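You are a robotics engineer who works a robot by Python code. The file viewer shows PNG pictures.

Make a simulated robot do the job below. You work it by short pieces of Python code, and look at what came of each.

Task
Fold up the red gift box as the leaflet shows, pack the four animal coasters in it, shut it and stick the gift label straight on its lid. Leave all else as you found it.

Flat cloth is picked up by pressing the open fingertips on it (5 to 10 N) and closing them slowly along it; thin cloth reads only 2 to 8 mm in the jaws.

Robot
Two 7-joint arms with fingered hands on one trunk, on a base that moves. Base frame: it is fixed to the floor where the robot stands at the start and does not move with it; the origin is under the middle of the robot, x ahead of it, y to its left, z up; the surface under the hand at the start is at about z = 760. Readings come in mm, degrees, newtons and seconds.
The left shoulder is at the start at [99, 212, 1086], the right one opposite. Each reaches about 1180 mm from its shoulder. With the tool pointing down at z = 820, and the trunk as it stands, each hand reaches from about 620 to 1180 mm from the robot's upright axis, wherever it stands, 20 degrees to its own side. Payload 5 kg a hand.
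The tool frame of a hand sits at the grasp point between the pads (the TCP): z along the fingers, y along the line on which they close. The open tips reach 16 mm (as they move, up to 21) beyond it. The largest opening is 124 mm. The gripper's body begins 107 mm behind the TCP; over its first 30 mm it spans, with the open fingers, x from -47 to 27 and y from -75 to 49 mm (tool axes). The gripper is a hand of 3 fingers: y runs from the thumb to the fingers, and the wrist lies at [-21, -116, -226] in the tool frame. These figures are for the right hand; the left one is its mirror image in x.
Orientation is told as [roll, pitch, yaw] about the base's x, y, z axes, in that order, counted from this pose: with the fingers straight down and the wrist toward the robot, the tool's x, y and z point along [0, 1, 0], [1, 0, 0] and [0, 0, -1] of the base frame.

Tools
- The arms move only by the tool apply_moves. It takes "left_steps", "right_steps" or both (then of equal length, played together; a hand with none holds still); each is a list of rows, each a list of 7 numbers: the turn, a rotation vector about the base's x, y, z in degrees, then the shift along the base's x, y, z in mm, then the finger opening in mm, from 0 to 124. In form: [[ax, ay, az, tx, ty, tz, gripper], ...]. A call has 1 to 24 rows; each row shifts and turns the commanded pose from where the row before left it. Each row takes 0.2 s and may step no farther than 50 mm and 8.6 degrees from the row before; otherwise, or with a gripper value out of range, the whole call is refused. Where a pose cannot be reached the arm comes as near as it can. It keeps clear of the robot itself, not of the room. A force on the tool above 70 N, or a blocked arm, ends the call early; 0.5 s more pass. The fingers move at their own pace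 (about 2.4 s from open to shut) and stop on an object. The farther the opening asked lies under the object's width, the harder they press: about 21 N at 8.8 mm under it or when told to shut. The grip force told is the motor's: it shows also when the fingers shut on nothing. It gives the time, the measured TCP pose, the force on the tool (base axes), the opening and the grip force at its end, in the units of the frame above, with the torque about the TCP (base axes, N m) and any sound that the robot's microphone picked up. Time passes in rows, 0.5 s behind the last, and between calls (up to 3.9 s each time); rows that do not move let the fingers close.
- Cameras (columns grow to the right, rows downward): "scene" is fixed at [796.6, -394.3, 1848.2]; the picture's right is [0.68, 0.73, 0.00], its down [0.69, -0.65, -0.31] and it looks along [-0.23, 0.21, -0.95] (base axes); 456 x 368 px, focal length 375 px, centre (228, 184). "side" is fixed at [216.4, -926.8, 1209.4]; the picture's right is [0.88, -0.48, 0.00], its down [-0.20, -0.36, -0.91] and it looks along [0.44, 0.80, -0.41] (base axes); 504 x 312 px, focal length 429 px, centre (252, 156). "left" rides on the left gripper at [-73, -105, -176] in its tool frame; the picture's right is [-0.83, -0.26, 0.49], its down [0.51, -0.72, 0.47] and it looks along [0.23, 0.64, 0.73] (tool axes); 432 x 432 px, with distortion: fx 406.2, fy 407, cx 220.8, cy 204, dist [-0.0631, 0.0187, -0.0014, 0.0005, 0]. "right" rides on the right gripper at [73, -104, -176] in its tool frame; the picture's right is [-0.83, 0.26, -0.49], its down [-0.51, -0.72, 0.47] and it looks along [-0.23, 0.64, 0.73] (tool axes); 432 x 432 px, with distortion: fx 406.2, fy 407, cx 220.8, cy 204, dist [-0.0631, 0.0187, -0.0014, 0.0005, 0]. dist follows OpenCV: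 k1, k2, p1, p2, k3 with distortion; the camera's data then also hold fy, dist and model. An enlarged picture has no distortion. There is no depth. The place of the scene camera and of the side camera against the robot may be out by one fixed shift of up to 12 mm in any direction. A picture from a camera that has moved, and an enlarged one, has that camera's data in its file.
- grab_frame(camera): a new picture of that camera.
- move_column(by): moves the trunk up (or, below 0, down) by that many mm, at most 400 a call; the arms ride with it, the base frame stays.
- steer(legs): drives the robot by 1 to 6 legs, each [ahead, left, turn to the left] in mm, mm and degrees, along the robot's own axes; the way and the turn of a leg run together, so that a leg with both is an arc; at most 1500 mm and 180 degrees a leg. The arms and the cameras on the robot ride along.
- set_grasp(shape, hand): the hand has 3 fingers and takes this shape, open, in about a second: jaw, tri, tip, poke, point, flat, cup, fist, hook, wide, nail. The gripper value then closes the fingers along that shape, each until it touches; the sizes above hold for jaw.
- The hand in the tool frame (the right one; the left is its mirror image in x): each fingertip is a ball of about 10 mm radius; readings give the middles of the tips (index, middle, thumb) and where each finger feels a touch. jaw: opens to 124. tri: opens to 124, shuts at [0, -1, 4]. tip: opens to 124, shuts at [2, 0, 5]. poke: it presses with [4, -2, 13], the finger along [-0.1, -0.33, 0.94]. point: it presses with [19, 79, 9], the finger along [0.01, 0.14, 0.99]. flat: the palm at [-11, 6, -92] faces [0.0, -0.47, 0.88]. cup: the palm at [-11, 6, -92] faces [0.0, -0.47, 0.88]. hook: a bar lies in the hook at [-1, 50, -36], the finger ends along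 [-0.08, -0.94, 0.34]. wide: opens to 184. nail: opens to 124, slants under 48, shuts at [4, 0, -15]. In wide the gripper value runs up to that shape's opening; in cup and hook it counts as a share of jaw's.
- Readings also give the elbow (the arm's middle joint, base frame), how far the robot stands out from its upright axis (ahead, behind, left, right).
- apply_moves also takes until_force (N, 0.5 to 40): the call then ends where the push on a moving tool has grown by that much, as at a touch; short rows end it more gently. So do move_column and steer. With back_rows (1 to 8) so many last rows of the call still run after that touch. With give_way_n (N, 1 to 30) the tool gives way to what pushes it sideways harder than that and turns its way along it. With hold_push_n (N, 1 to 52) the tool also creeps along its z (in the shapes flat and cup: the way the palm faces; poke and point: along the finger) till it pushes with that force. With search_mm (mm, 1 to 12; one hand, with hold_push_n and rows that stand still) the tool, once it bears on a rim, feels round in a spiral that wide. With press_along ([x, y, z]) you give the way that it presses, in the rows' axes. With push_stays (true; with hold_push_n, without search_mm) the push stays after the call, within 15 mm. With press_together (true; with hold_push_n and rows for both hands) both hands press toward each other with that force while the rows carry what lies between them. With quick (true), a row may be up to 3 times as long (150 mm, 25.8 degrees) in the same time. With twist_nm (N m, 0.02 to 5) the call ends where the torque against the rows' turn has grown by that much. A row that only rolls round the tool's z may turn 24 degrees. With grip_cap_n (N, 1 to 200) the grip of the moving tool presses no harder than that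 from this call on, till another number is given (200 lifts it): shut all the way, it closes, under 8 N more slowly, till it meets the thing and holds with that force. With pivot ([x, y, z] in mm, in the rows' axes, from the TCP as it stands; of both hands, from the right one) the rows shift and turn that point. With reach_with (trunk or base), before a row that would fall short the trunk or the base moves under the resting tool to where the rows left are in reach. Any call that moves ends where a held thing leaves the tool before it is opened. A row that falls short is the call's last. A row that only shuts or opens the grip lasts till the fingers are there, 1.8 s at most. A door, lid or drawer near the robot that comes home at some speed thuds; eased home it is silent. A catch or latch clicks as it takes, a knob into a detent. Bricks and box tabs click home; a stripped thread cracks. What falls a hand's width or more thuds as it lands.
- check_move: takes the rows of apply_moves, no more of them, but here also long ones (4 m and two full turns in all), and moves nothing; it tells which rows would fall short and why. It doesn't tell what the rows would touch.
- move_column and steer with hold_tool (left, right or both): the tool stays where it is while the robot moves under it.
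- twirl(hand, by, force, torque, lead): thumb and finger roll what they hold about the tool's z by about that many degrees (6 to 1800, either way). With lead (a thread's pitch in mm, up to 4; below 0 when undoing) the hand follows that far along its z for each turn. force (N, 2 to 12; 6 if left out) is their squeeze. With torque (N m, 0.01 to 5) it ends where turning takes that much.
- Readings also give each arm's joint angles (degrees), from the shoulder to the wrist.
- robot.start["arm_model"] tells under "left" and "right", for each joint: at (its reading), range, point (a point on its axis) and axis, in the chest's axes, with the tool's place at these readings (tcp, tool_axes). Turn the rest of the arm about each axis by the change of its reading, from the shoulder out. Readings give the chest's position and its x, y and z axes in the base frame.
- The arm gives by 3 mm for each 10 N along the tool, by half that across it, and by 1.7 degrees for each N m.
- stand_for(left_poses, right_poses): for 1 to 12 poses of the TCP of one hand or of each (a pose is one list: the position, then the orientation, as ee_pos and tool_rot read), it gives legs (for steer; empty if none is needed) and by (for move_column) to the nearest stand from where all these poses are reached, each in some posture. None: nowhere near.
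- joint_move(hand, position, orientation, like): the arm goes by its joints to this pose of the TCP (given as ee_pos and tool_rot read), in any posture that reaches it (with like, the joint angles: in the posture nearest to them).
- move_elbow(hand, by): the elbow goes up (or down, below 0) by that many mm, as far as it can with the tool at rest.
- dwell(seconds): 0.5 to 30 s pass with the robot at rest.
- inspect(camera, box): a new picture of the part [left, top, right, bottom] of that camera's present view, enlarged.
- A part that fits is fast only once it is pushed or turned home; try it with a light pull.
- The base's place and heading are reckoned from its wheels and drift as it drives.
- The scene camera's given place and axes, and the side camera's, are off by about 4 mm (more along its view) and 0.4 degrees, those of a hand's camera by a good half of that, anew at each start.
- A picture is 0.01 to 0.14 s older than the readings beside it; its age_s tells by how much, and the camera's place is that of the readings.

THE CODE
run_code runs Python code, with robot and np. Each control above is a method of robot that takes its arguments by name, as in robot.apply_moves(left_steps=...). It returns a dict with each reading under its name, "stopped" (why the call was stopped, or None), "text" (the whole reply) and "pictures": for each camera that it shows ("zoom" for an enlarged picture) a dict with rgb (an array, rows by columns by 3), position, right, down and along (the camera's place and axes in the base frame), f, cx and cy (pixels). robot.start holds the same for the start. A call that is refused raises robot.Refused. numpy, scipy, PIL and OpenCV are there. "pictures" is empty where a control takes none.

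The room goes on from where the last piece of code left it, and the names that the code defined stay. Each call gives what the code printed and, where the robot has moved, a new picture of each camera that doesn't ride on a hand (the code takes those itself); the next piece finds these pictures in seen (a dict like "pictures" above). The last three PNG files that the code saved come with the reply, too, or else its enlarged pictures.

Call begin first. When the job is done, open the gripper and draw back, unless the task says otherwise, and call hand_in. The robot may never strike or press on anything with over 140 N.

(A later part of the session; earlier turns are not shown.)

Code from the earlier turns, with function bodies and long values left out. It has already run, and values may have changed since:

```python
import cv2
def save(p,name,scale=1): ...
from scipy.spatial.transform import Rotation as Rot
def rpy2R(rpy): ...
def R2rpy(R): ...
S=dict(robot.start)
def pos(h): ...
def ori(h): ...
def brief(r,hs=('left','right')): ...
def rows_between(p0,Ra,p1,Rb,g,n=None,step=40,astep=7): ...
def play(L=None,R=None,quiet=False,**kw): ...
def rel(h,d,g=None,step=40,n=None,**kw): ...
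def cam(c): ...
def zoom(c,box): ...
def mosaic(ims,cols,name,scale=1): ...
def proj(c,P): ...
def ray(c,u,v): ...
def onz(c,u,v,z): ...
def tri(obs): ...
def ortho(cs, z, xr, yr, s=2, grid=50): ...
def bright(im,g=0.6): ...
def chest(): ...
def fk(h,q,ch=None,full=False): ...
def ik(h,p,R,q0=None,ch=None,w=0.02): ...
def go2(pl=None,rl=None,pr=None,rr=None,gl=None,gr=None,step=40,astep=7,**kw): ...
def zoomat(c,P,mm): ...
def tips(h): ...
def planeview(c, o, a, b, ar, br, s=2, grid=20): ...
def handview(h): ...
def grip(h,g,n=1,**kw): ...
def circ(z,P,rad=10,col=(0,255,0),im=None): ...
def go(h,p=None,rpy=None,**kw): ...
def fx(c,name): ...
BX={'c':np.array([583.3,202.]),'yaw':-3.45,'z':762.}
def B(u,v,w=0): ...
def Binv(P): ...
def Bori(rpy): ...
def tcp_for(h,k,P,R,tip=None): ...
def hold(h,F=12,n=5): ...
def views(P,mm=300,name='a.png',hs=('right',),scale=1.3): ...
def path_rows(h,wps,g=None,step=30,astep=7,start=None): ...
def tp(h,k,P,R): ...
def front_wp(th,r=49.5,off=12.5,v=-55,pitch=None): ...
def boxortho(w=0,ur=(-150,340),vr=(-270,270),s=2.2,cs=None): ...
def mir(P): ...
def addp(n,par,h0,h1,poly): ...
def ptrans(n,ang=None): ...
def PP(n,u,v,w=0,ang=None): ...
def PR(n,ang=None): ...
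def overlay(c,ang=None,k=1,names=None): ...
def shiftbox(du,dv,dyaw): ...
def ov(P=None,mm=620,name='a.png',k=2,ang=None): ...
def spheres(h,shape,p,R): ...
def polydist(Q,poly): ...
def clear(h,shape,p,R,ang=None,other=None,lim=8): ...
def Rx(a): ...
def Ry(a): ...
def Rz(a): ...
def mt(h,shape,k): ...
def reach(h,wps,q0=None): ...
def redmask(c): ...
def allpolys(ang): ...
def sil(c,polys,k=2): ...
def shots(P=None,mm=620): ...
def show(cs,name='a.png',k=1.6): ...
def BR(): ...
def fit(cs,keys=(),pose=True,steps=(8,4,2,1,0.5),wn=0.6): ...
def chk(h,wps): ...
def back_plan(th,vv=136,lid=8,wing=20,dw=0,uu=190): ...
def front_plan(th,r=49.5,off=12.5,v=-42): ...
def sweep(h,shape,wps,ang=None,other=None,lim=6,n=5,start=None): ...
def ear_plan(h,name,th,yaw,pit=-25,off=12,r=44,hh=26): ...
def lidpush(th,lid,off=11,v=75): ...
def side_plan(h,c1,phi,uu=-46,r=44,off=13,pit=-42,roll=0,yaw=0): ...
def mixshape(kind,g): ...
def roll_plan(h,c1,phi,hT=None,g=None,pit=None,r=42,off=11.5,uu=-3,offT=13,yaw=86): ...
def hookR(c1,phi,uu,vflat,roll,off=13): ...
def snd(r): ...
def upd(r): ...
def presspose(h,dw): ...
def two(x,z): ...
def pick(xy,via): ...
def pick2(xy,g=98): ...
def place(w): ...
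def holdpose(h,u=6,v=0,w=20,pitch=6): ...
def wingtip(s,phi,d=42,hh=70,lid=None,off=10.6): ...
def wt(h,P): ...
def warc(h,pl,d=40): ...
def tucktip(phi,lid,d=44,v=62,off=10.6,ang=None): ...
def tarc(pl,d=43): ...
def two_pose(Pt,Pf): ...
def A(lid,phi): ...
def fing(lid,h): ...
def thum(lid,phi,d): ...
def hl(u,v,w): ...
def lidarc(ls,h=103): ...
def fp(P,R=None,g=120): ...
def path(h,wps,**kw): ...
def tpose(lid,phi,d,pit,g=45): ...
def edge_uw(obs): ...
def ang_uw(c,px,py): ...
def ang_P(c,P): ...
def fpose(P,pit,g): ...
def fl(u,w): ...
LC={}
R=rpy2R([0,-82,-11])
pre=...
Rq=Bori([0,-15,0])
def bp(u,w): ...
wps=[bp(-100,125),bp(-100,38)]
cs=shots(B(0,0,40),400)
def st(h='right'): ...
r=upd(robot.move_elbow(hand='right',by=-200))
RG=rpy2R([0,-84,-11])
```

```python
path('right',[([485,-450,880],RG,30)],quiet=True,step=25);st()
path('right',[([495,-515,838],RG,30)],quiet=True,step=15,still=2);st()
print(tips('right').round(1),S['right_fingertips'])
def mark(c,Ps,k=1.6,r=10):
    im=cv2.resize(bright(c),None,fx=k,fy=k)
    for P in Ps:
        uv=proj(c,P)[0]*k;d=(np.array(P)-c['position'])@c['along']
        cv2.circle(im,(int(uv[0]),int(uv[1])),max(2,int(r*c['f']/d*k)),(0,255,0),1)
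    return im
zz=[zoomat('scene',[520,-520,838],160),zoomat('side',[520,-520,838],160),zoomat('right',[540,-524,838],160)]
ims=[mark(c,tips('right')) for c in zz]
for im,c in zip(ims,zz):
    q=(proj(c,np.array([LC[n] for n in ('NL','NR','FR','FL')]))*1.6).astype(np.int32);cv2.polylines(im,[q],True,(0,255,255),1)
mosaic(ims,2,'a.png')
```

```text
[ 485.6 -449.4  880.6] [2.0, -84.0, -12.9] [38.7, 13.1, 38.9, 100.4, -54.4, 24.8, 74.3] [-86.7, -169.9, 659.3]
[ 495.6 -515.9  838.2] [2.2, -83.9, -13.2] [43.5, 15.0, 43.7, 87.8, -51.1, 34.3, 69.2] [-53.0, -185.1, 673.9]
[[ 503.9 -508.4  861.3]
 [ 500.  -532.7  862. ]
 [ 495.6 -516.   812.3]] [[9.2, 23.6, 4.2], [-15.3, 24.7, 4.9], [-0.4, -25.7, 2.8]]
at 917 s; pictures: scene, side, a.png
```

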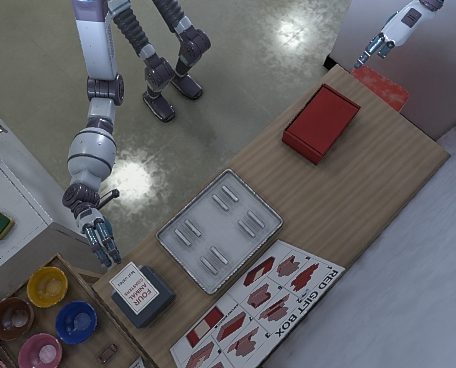

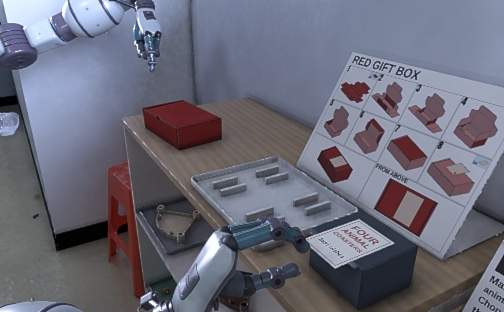

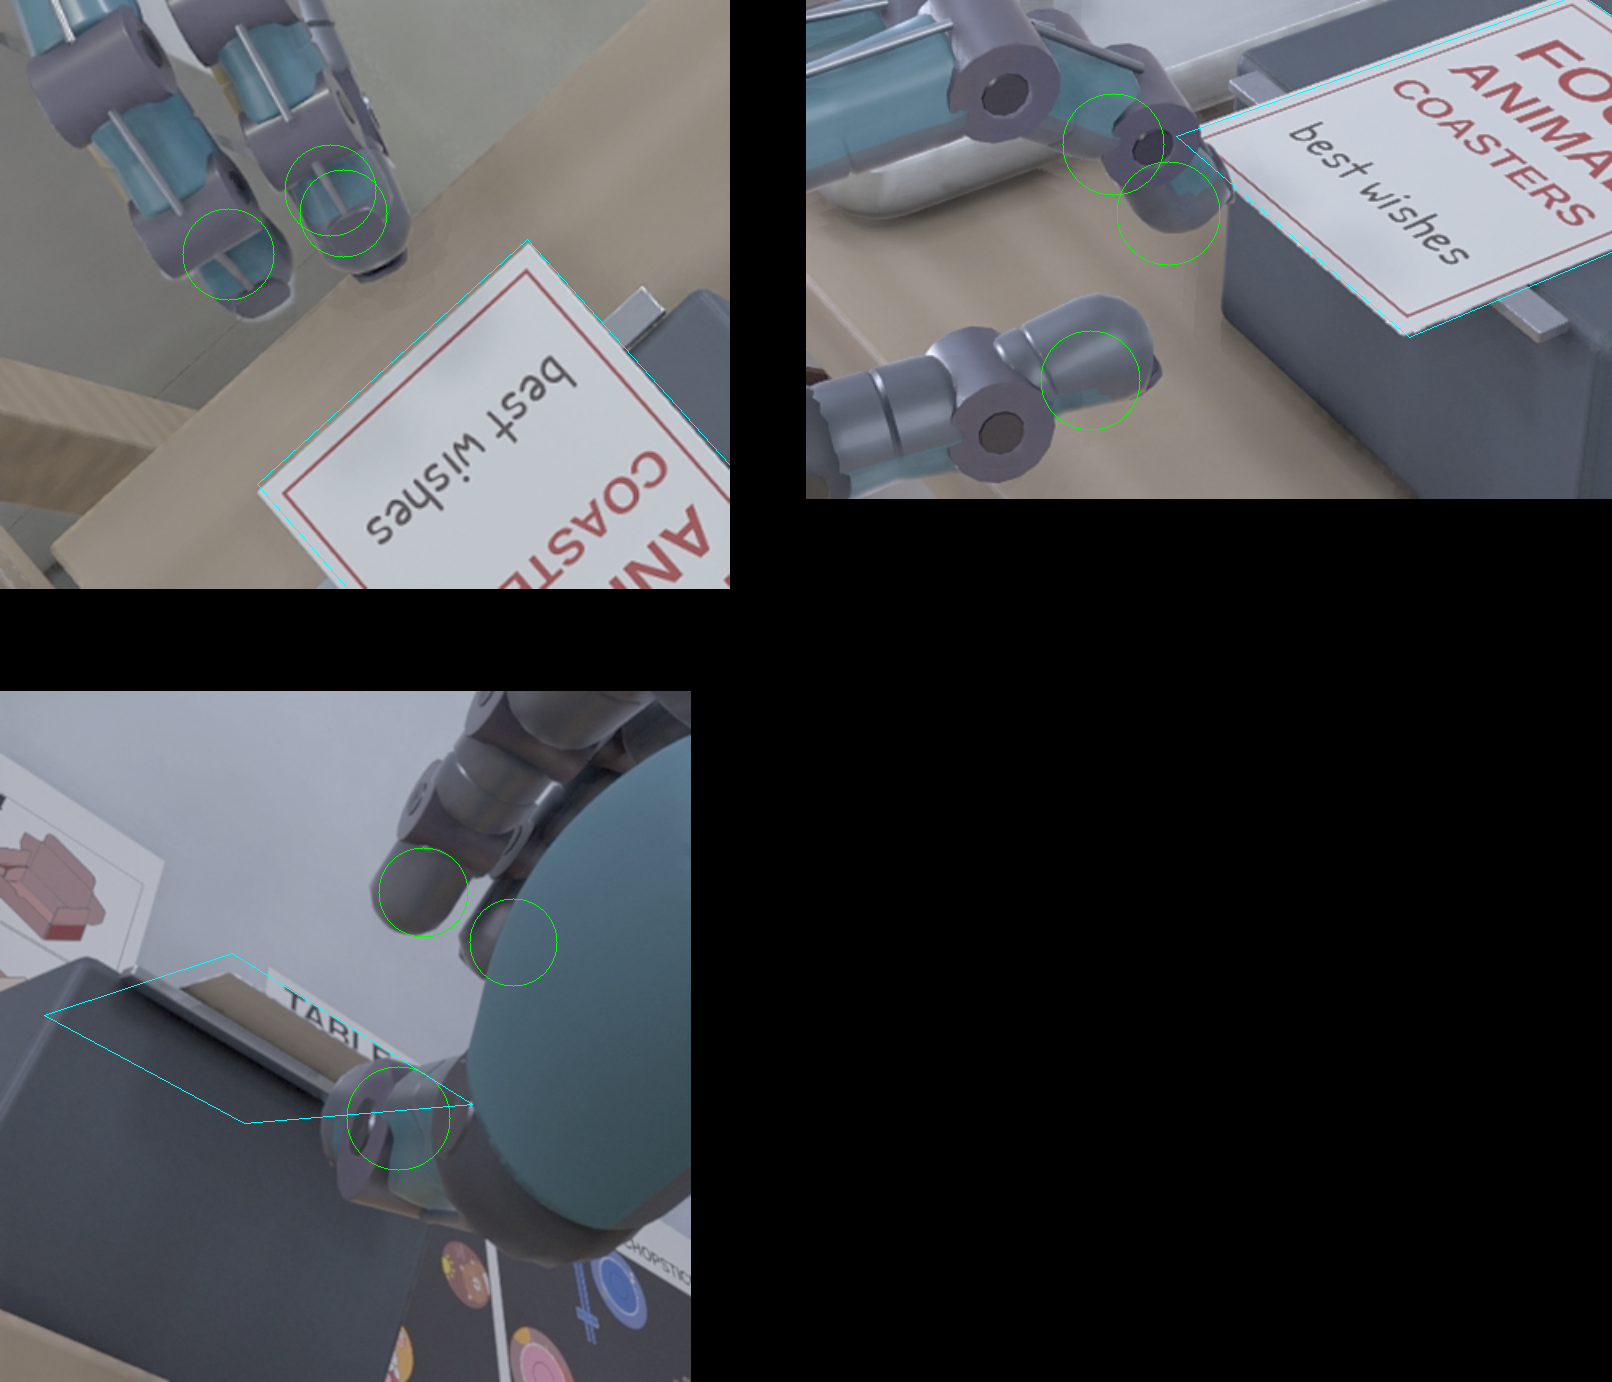

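```python
k=1.6
Pm,e=tri([(zz[0],247/k,275/k),(zz[1],(1177-806)/k,186/k)]);print((Pm-tips('right')[1]).round(1),e)
Pt,e=tri([(zz[0],366/k,230/k),(zz[1],(1104-806)/k,345/k)]);print((Pt-tips('right')[2]).round(1),e)
DL=((Pm-tips('right')[1])+(Pt-tips('right')[2]))/2;print(DL)
NE=(LC['NL']+LC['NR'])/2-DL;print('near edge mid',NE.round(1))
print('hand cam NL ray at that z',onz(zz[2],231/k,(973-691)/k,NE[2]).round(1),(LC['NL']-DL).round(1))
tgt=NE+[7.5,0.5,0.6]
path('right',[(tgt+[-22,3,0],RG,26),(tgt,RG,26)],step=5,quiet=True,until_force=4);st();print(tips('right').round(1))
zz=[zoomat('scene',[545,-524,838],130),zoomat('side',[545,-524,838],130),zoomat('right',[540,-524,833],130)]
mosaic([mark(c,tips('right')+(DL if i<2 else 0)) for i,c in enumerate(zz)],2,'a.png')
```

```text
[5.5 1.8 2.7] [1.9638991110636779, 1.9638991110634465]
[6.4 2.8 3.9] [1.3376053388923534, 1.3376053388922997]
[5.93275304 2.29375459 3.28055768]
near edge mid [ 530.1 -526.3  835.9]
hand cam NL ray at that z [ 537.7 -488.8  835.9] [ 529.6 -488.6  835.7]
[ 537.2 -526.1  835.5] [-0.7, -84.4, -10.3] [48.6, 16.3, 42.5, 81.1, -50.5, 36.0, 65.4] [-12.4, -192.3, 683.7]
[[ 545.3 -518.6  857.5]
 [ 541.7 -542.5  857.9]
 [ 540.1 -526.5  811.2]]
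at 920 s; pictures: scene, side, a.png
```

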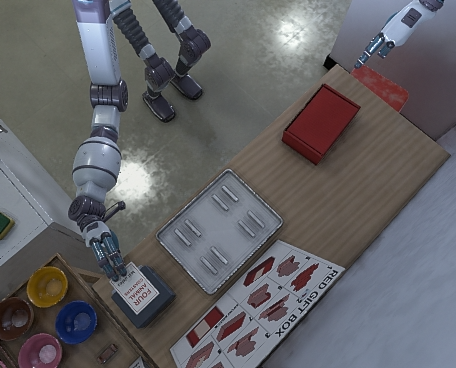

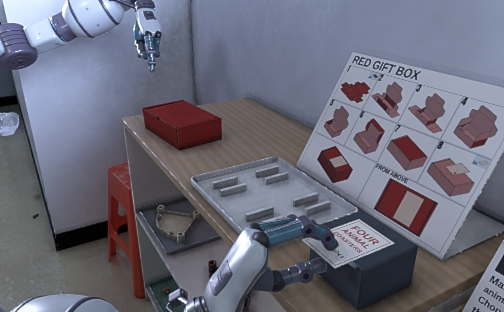

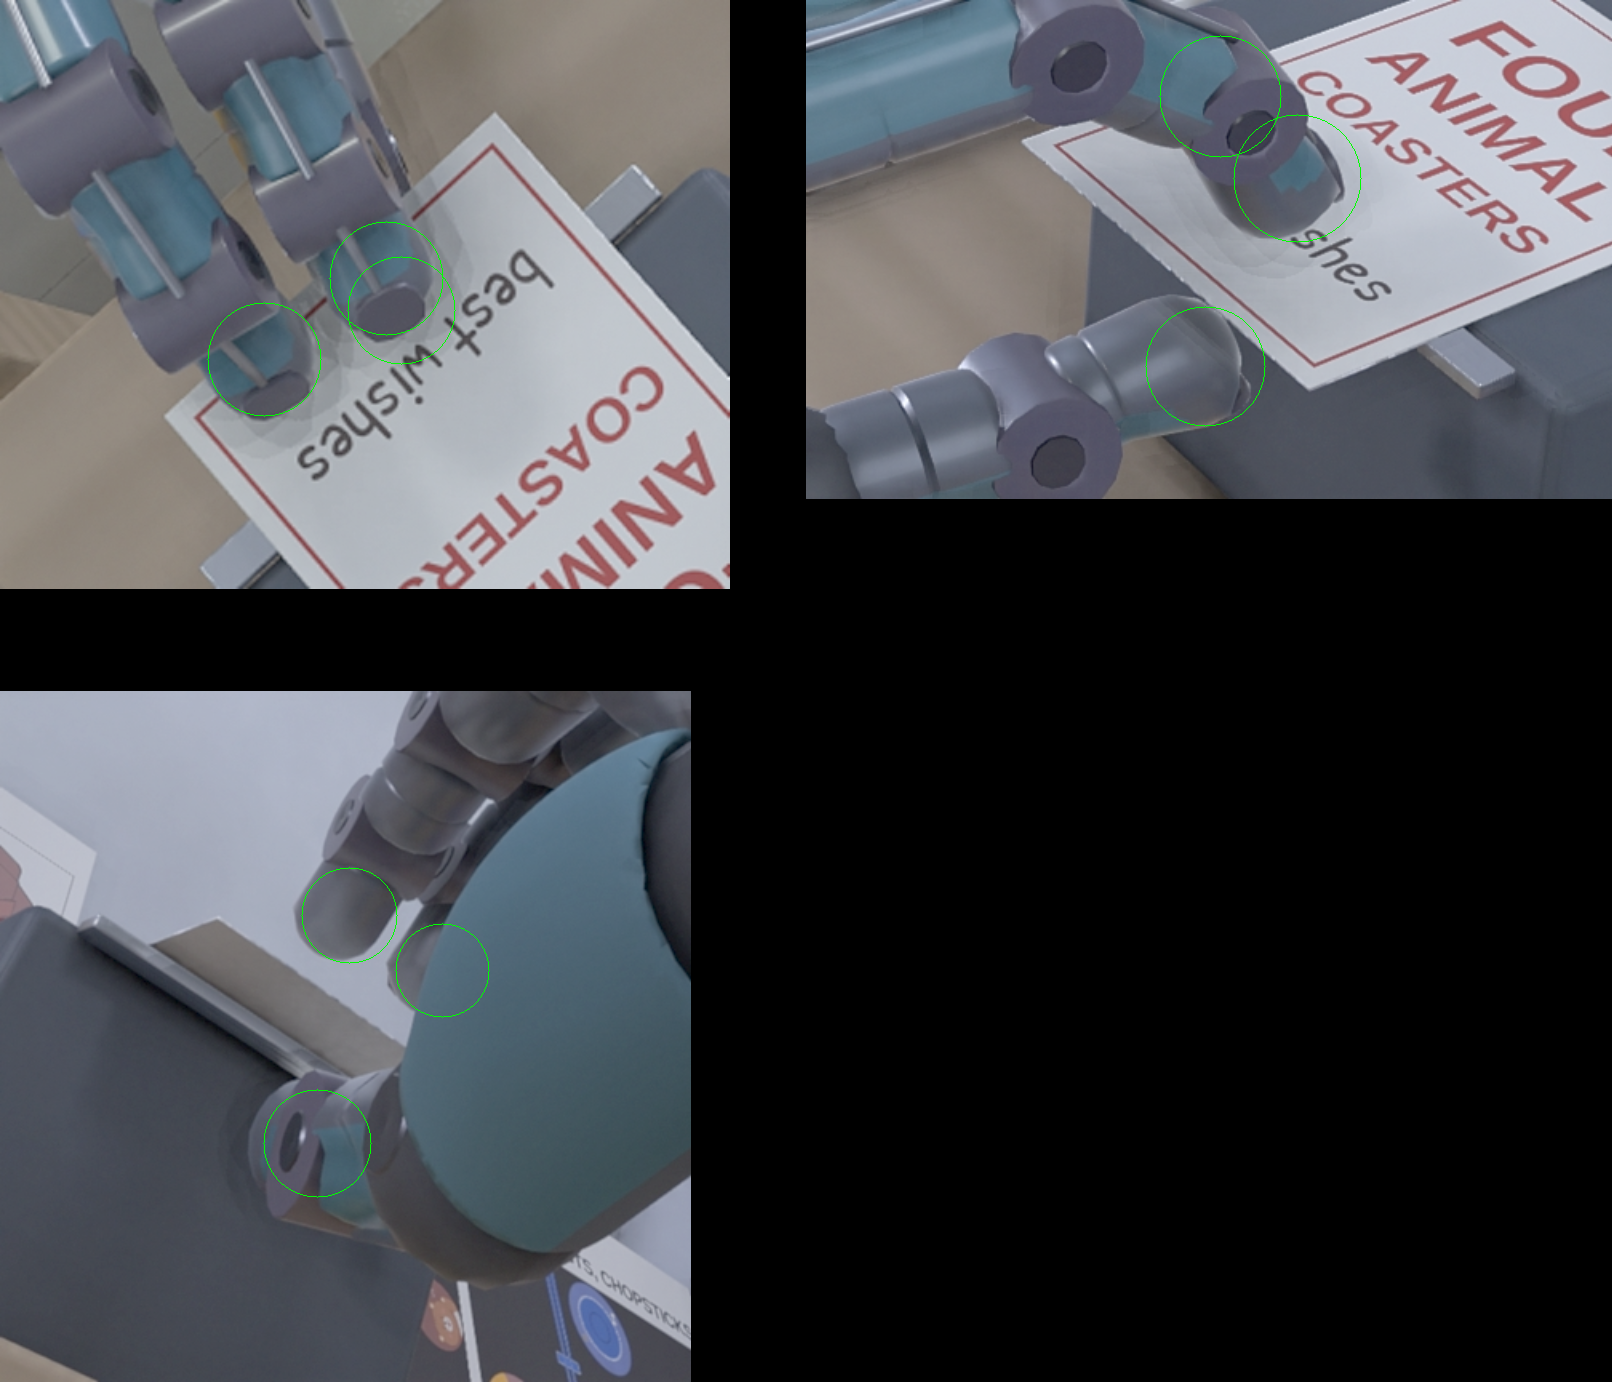

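```python
rel('right',[2.2,0,0.4],quiet=True)
grip('right',10,3,quiet=True,grip_cap_n=12)
r=grip('right',0,6);print(S['right_fingertips'])
zz=[zoomat('scene',[585,-524,838],190),zoomat('side',[585,-524,838],190),zoomat('right',[540,-524,833],130)]
mosaic([cv2.resize(bright(c),None,fx=1.6,fy=1.6) for c in zz],2,'a.png')
```

```text
t=923.4 stop=None
 right p=[538.6, -524.7, 835.7] rot=[-0.7, -84.4, -10.5] F=[-0.4, -0.1, 0.6] T=[0.02, -0.04, 0.01] w=0.2 ff=11.8
  +left_mean force: [0.15, -0.2, 0.15]
  +right_mean force: [0.28, 0.0, 0.0]
  +right_touch: [[7.7, 1.9, 5.1], [-16.5, 0.8, 4.7], [0.4, 0.2, 1.8]]
  +right joints allow a turn about the tool's z of: [260.0, -220.0]
[[8.0, 7.8, 4.0], [-15.6, 9.4, 3.5], [-0.2, -8.2, 2.9]]
at 923 s; pictures: scene, side, a.png
```

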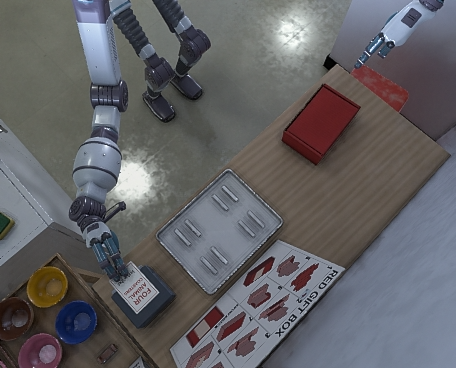

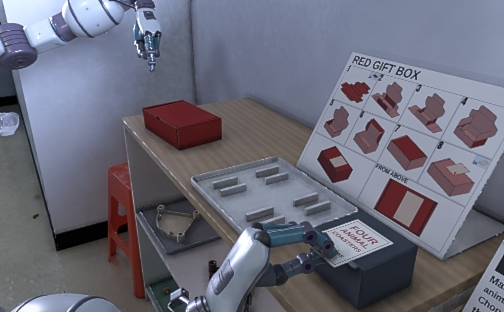

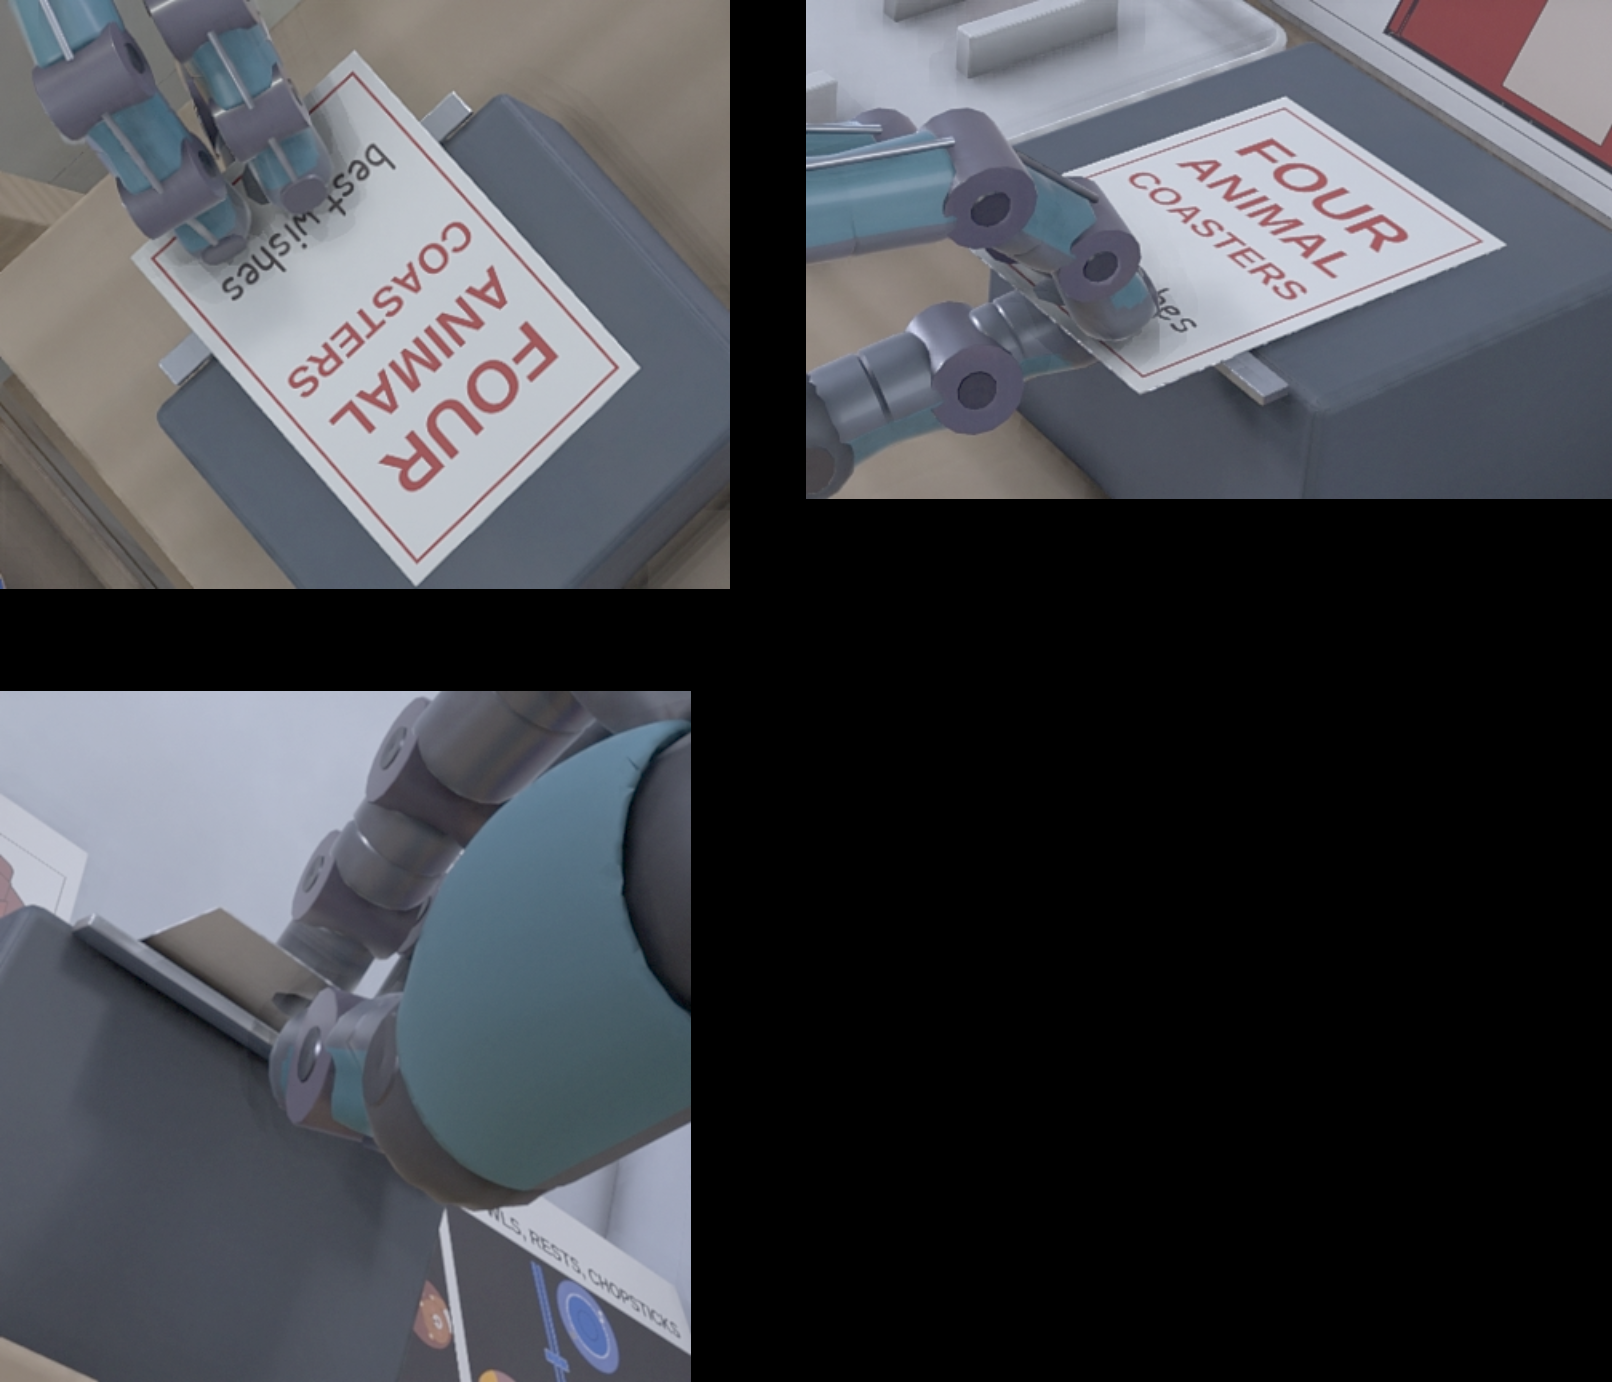

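```python
r=rel('right',[-12,0,8],n=8,until_force=4)
zz=[zoomat('scene',[575,-524,845],190),zoomat('side',[575,-524,845],190)]
mosaic([cv2.resize(bright(c),None,fx=1.6,fy=1.6) for c in zz],2,'a.png')
```

```text
t=925.4 stop=None
 right p=[527.5, -526.0, 845.5] rot=[-0.7, -84.4, -10.4] F=[0.9, 0.1, -0.1] T=[-0.01, 0.01, -0.01] w=0.2 ff=12.0
  +right_touch: [[7.6, 1.0, 4.3], [-16.8, 0.6, 4.4], [-0.3, 0.5, 3.3]]
  +right joints allow a turn about the tool's z of: [250.0, -220.0]
at 925 s; pictures: scene, side, a.png
```

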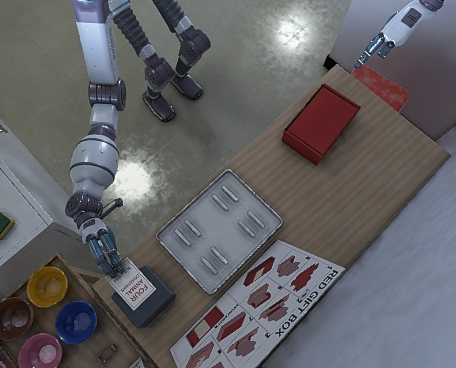

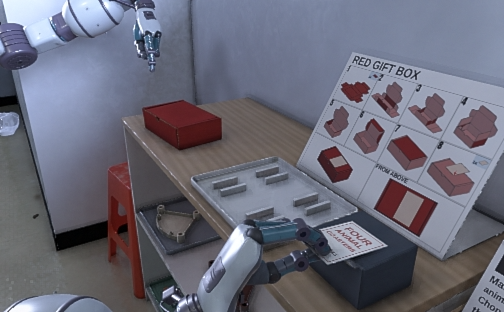

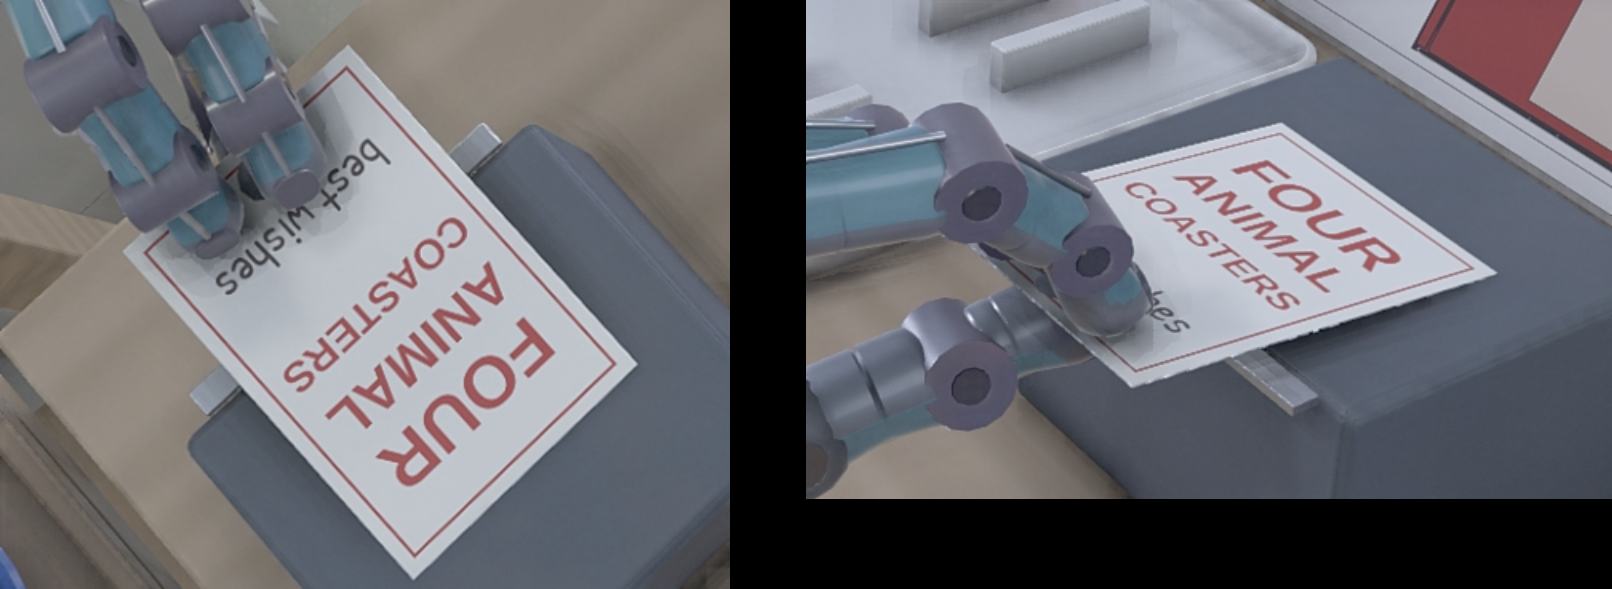

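```python
r=rel('right',[-5,0,55],n=11,until_force=4)
zz=[zoomat('scene',[570,-524,890],190),zoomat('side',[570,-524,890],190),cam('right')]
mosaic([cv2.resize(bright(c),None,fx=1.6,fy=1.6) for c in zz],2,'a.png')
```

```text
t=928.1 stop=None
 right p=[522.6, -526.3, 900.1] rot=[-0.8, -84.2, -10.4] F=[0.1, -1.0, -0.2] T=[0.0, -0.01, 0.02] w=0.1 ff=11.6
  +right_touch: [[8.5, -0.2, 3.7], [-15.9, 0.9, 4.1], [-0.3, 0.1, 3.7]]
  +right joints allow a turn about the tool's z of: [240.0, -230.0]
at 928 s; pictures: scene, side, a.png
```

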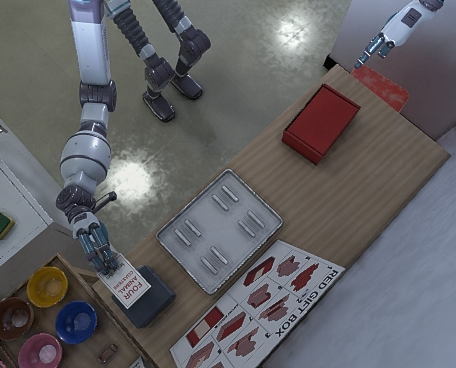

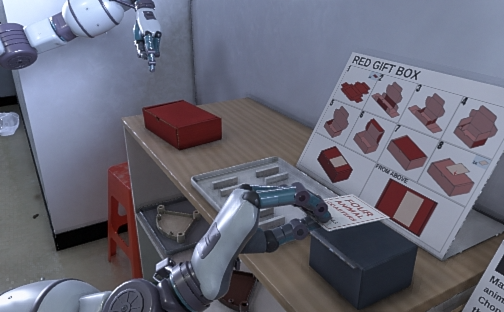

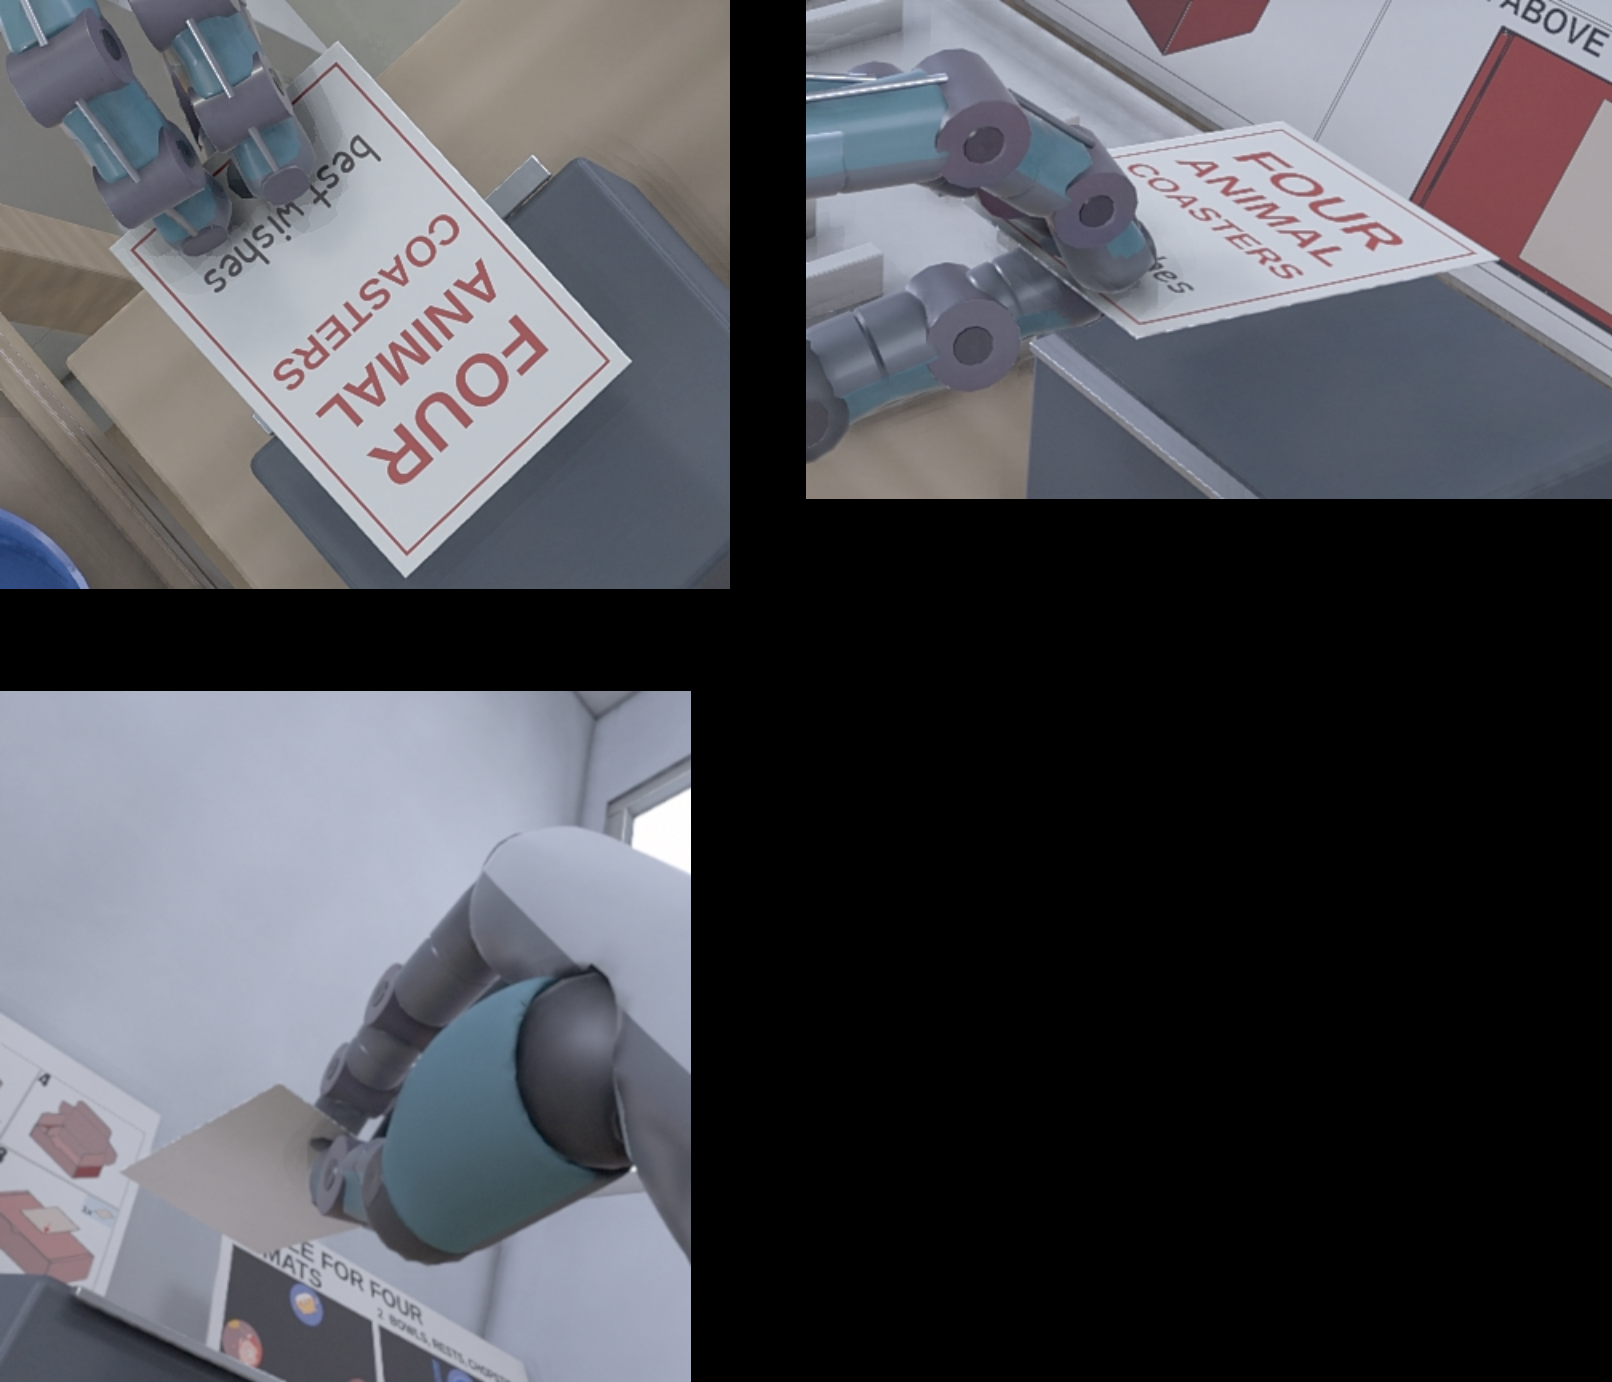

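```python
from scipy.optimize import least_squares
LL,LW=113.4,75.3
LP={'NL':[-LL/2,LW/2,0],'NR':[-LL/2,-LW/2,0],'FR':[LL/2,-LW/2,0],'FL':[LL/2,LW/2,0]}
def labfit(obs,x0):
    def res(x):
        R=Rot.from_euler('xyz',x[3:],degrees=True).as_matrix()
        return np.concatenate([(proj(c,x[:3]+R@np.array(LP[n]))[0]-np.array([u,v]))*(np.linalg.norm(x[:3]-c['position'])/c['f']) for c,n,u,v in obs])
    s=least_squares(res,x0);print('label',s.x.round(2),'rms',np.sqrt(np.mean(s.fun**2)).round(2))
    return s.x[:3],Rot.from_euler('xyz',s.x[3:],degrees=True).as_matrix()
k=1.6
obs=[(zz[0],'NL',336/k,40/k),(zz[0],'NR',109/k,246/k),(zz[0],'FR',406/k,577/k),(zz[0],'FL',632/k,361/k),(zz[1],'NR',332/k,338/k),(zz[1],'FR',694/k,259/k),(zz[1],'FL',477/k,121/k)]
Lc,LR=labfit(obs,np.array([575,-524,895,0,7,1.]))
DL=np.array([4.5,2,3.])
Rt=ori('right');tL=Rt.T@(Lc-DL-pos('right'));RLt=Rt.T@LR
print(tL.round(1),RLt.round(3))
def labpose(tilt,lift,du=0,dv=0,dyaw=0):
    # far edge of the label 'lift' above the lid; label centred when laid flat
    Fl=PP('lid',129.5+ (129.5-LL)/2 - du,dv,-2.6-lift)
    Rl=BR()@Rz(dyaw)@Ry(tilt);c=Fl-Rl@np.array([LL/2,0,0]);R=Rl@RLt.T
    return c-R@tL,R
print('lid top',Binv(PP('lid',135,0,-2.6)).round(1),Binv(PP('lid',259,0,-2.6)).round(1))
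for tilt in (10,12,14,16):
    p,R=labpose(tilt,0);print(tilt,p.round(1),np.round(R2rpy(R),1),clear('right','jaw0',p,R,lim=15),'| open',clear('right',mixshape('jaw',10),p,R,lim=15))
```

```text
label [ 5.7410e+02 -5.2283e+02  8.9645e+02  5.5000e-01  8.2900e+00  1.4800e+00] rms 0.91
[10.6 -2.1 46.3] [[ 0.217  0.976  0.03 ]
 [-0.047 -0.02   0.999]
 [ 0.975 -0.218  0.042]]
lid top [61.  -0.  62.8] [-63.    0.   58.5]
10 [555.2 198.1 843.6] [ -7.6 -82.6   3. ] th1/front:-5 th2/front:-1 th1/lid:0 th1/tuck:0 th2/lid:0 th2/tuck:0 | open th1/front:-10 th1/lid:-6 th1/tuck:-6 th2/lid:-6 th2/tuck:-6 th2/front:-5
12 [555.9 198.2 847.2] [ -8.7 -80.6   4.1] th1/front:-1 th2/front:2 th1/lid:4 th1/tuck:4 th2/lid:4 th2/tuck:4 | open th1/front:-7 th2/front:-3 th1/lid:-2 th1/tuck:-2 th2/lid:-1 th2/tuck:-1
14 [556.7 198.3 850.7] [ -9.4 -78.6   4.7] th1/front:3 th2/front:6 th1/lid:8 th1/tuck:8 th2/lid:9 th2/tuck:9 | open th1/front:-2 th2/front:1 th1/lid:2 th1/tuck:2 th2/lid:3 th2/tuck:3
16 [557.6 198.4 854.3] [ -9.9 -76.6   5.2] th1/front:7 th2/front:11 th1/lid:12 th1/tuck:12 th2/lid:13 th2/tuck:13 | open th1/front:2 th2/front:5 th1/lid:7 th1/tuck:7 th2/lid:7 th2/tuck:7
at 928 s; pictures: none, as the robot has not moved
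```

```python
BX['c']=np.array([597.,204.5]);BX['yaw']=8
p,R=labpose(15,12);print(p.round(1),R2rpy(R))
wps=[([505,-420,910],ori('right')),([510,-150,915],rpy2R([0,-80,-8])),([535,120,905],R),(p+[0,0,25],R),(p,R)]
chk('right',wps)
for w_ in wps:
    r=path('right',[w_],quiet=True,step=25);st();assert r.get('right_touch')
zz=[zoomat('scene',B(0,0,70),270),zoomat('side',B(0,0,70),260)]
def labov(c,k=1.6):
    im=overlay(c,None,k);Rt=ori('right');q=(proj(c,np.array([pos('right')+Rt@(tL+RLt@np.array(LP[n])) for n in LP]))*k).astype(np.int32);cv2.polylines(im,[q],True,(0,255,255),1);return im
mosaic([cv2.resize(bright(c),None,fx=1.6,fy=1.6) for c in zz]+[labov(c) for c in zz],2,'a.png')
```

```text
[554.8 198.3 864.5] [ -9.66719694 -77.59190347   5.00571741]
every row is in reach
right fingertips at the last pose, as now bent (base frame): [[560.0, 206.0, 871.0], [558.0, 183.0, 873.0], [555.0, 198.0, 856.0]]
[ 504.8 -420.3  911.5] [-0.8, -84.3, -10.2] [39.0, 14.4, 34.2, 103.7, -56.0, 18.5, 75.6] [-84.5, -178.1, 662.1]
[ 508.3 -147.4  913.2] [1.2, -79.7, -9.4] [31.7, 14.1, 4.2, 122.4, -64.3, -12.1, 74.6] [-135.8, -158.0, 653.9]
[535.8 118.4 906.8] [-11.6, -77.6, 6.8] [44.9, 13.2, -30.6, 117.4, -75.7, -37.5, 72.2] [-34.3, -131.0, 661.0]
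[553.8 198.  888.6] [-9.7, -77.7, 5.1] [52.8, 11.9, -42.2, 109.6, -79.7, -47.6, 77.2] [23.7, -114.0, 678.5]
[553.8 198.7 864.1] [-9.7, -77.8, 5.2] [51.8, 12.2, -42.7, 107.5, -83.2, -47.6, 81.4] [17.1, -113.5, 674.6]
at 937 s; pictures: scene, side, a.png
```

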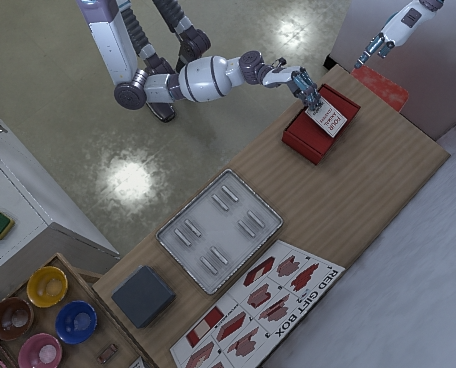

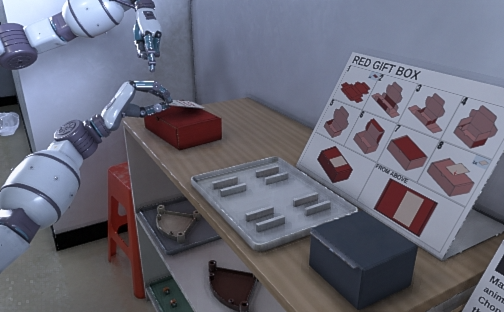

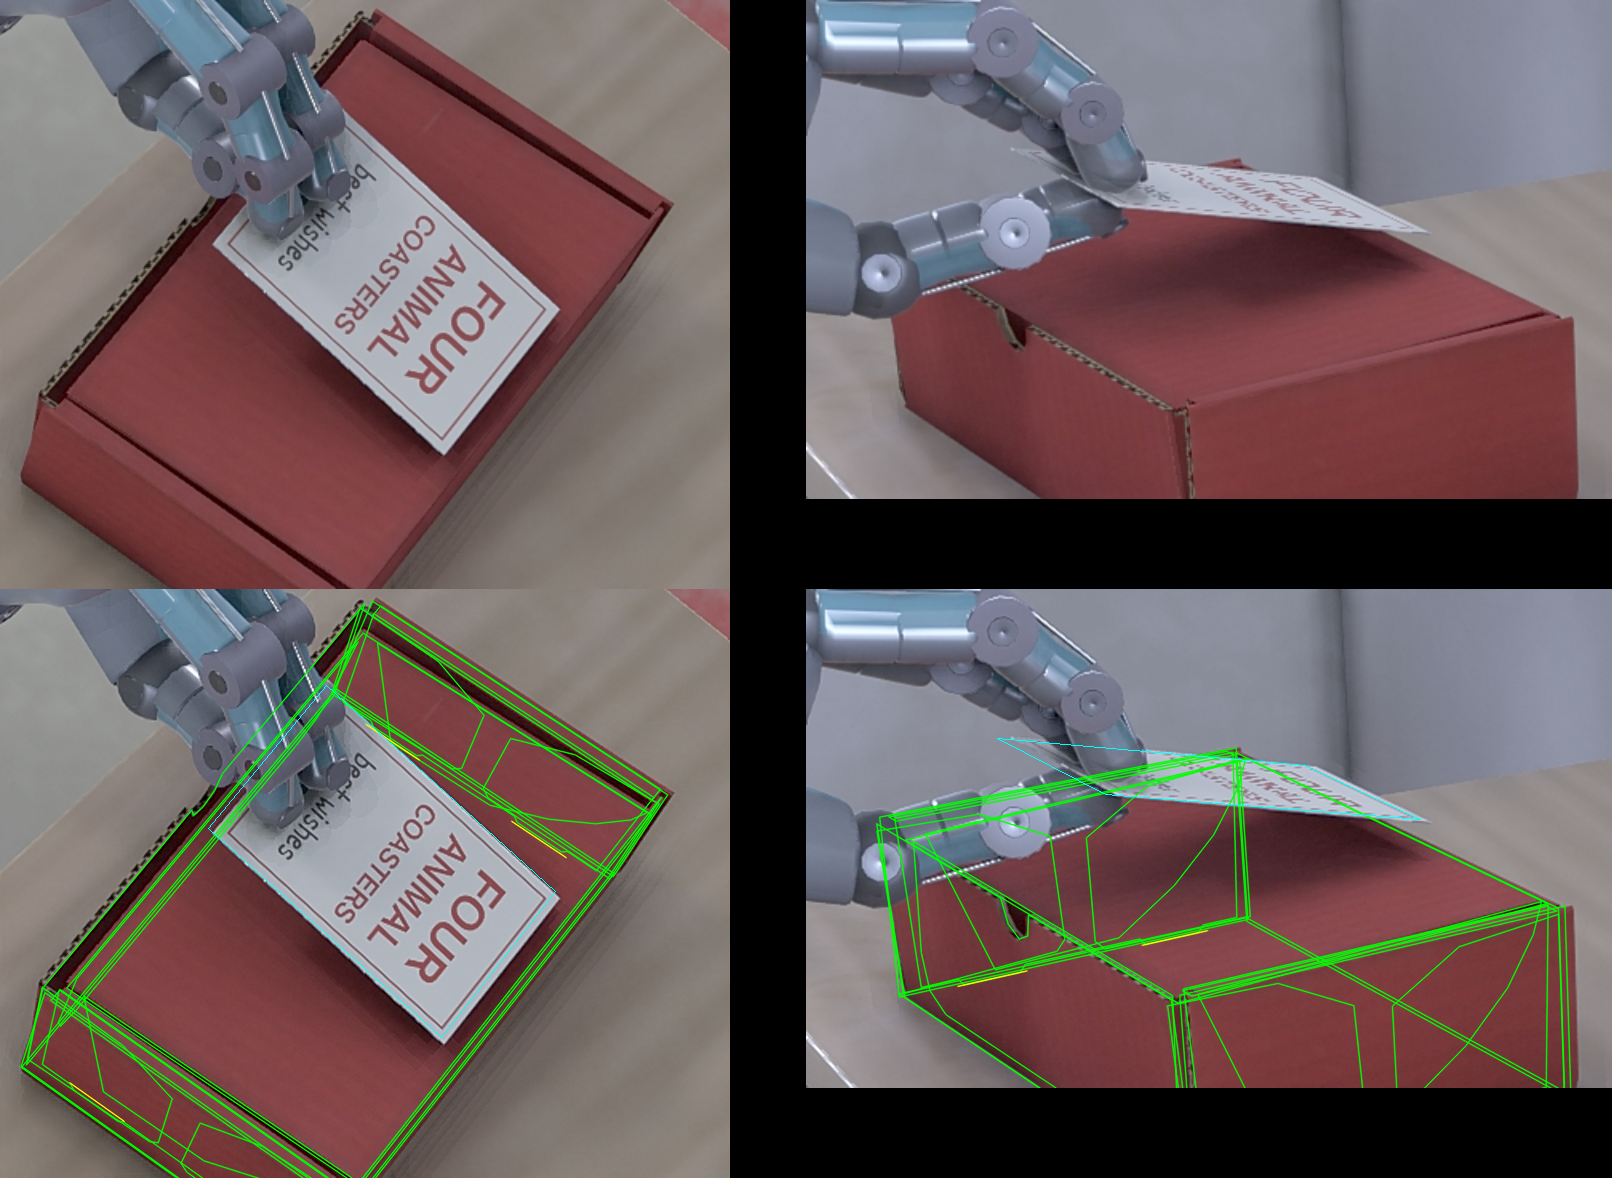

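```python
BXr=dict(BX)
zs=zoomat('scene',B(0,0,63),330)
cs=shots(B(0,0,40),400)
obs=[(zz[0],'NR',213/k,245/k),(zz[0],'FR',443.5/k,455.5/k),(zz[0],'FL',560/k,310/k),(zz[1],'NL',205/k,149/k),(zz[1],'FR',624/k,233/k),(zz[1],'FL',511/k,177/k)]
Lc,LR=labfit(obs,np.r_[B(0,0,90),0,15,8.])
print({n:Binv(Lc+LR@np.array(LP[n])).round(1) for n in LP})
Rl=PR('lid');o=PP('lid',129.5,0,-2.6)
im=planeview(zs,o,-BR()[:,1],Rl[:,0],(-125,125),(-20,150),s=5,grid=20)
save(im,'a.png')
```

```text
label [6.0238e+02 2.0486e+02 8.5167e+02 2.8000e-01 1.4840e+01 7.5000e+00] rms 0.33
{'NL': array([-49.1,  37.7, 103.4]), 'NR': array([-49.8, -37.6, 103. ]), 'FR': array([ 59.8, -38.5,  74. ]), 'FL': array([60.6, 36.8, 74.3])}
at 937 s; pictures: a.png
```

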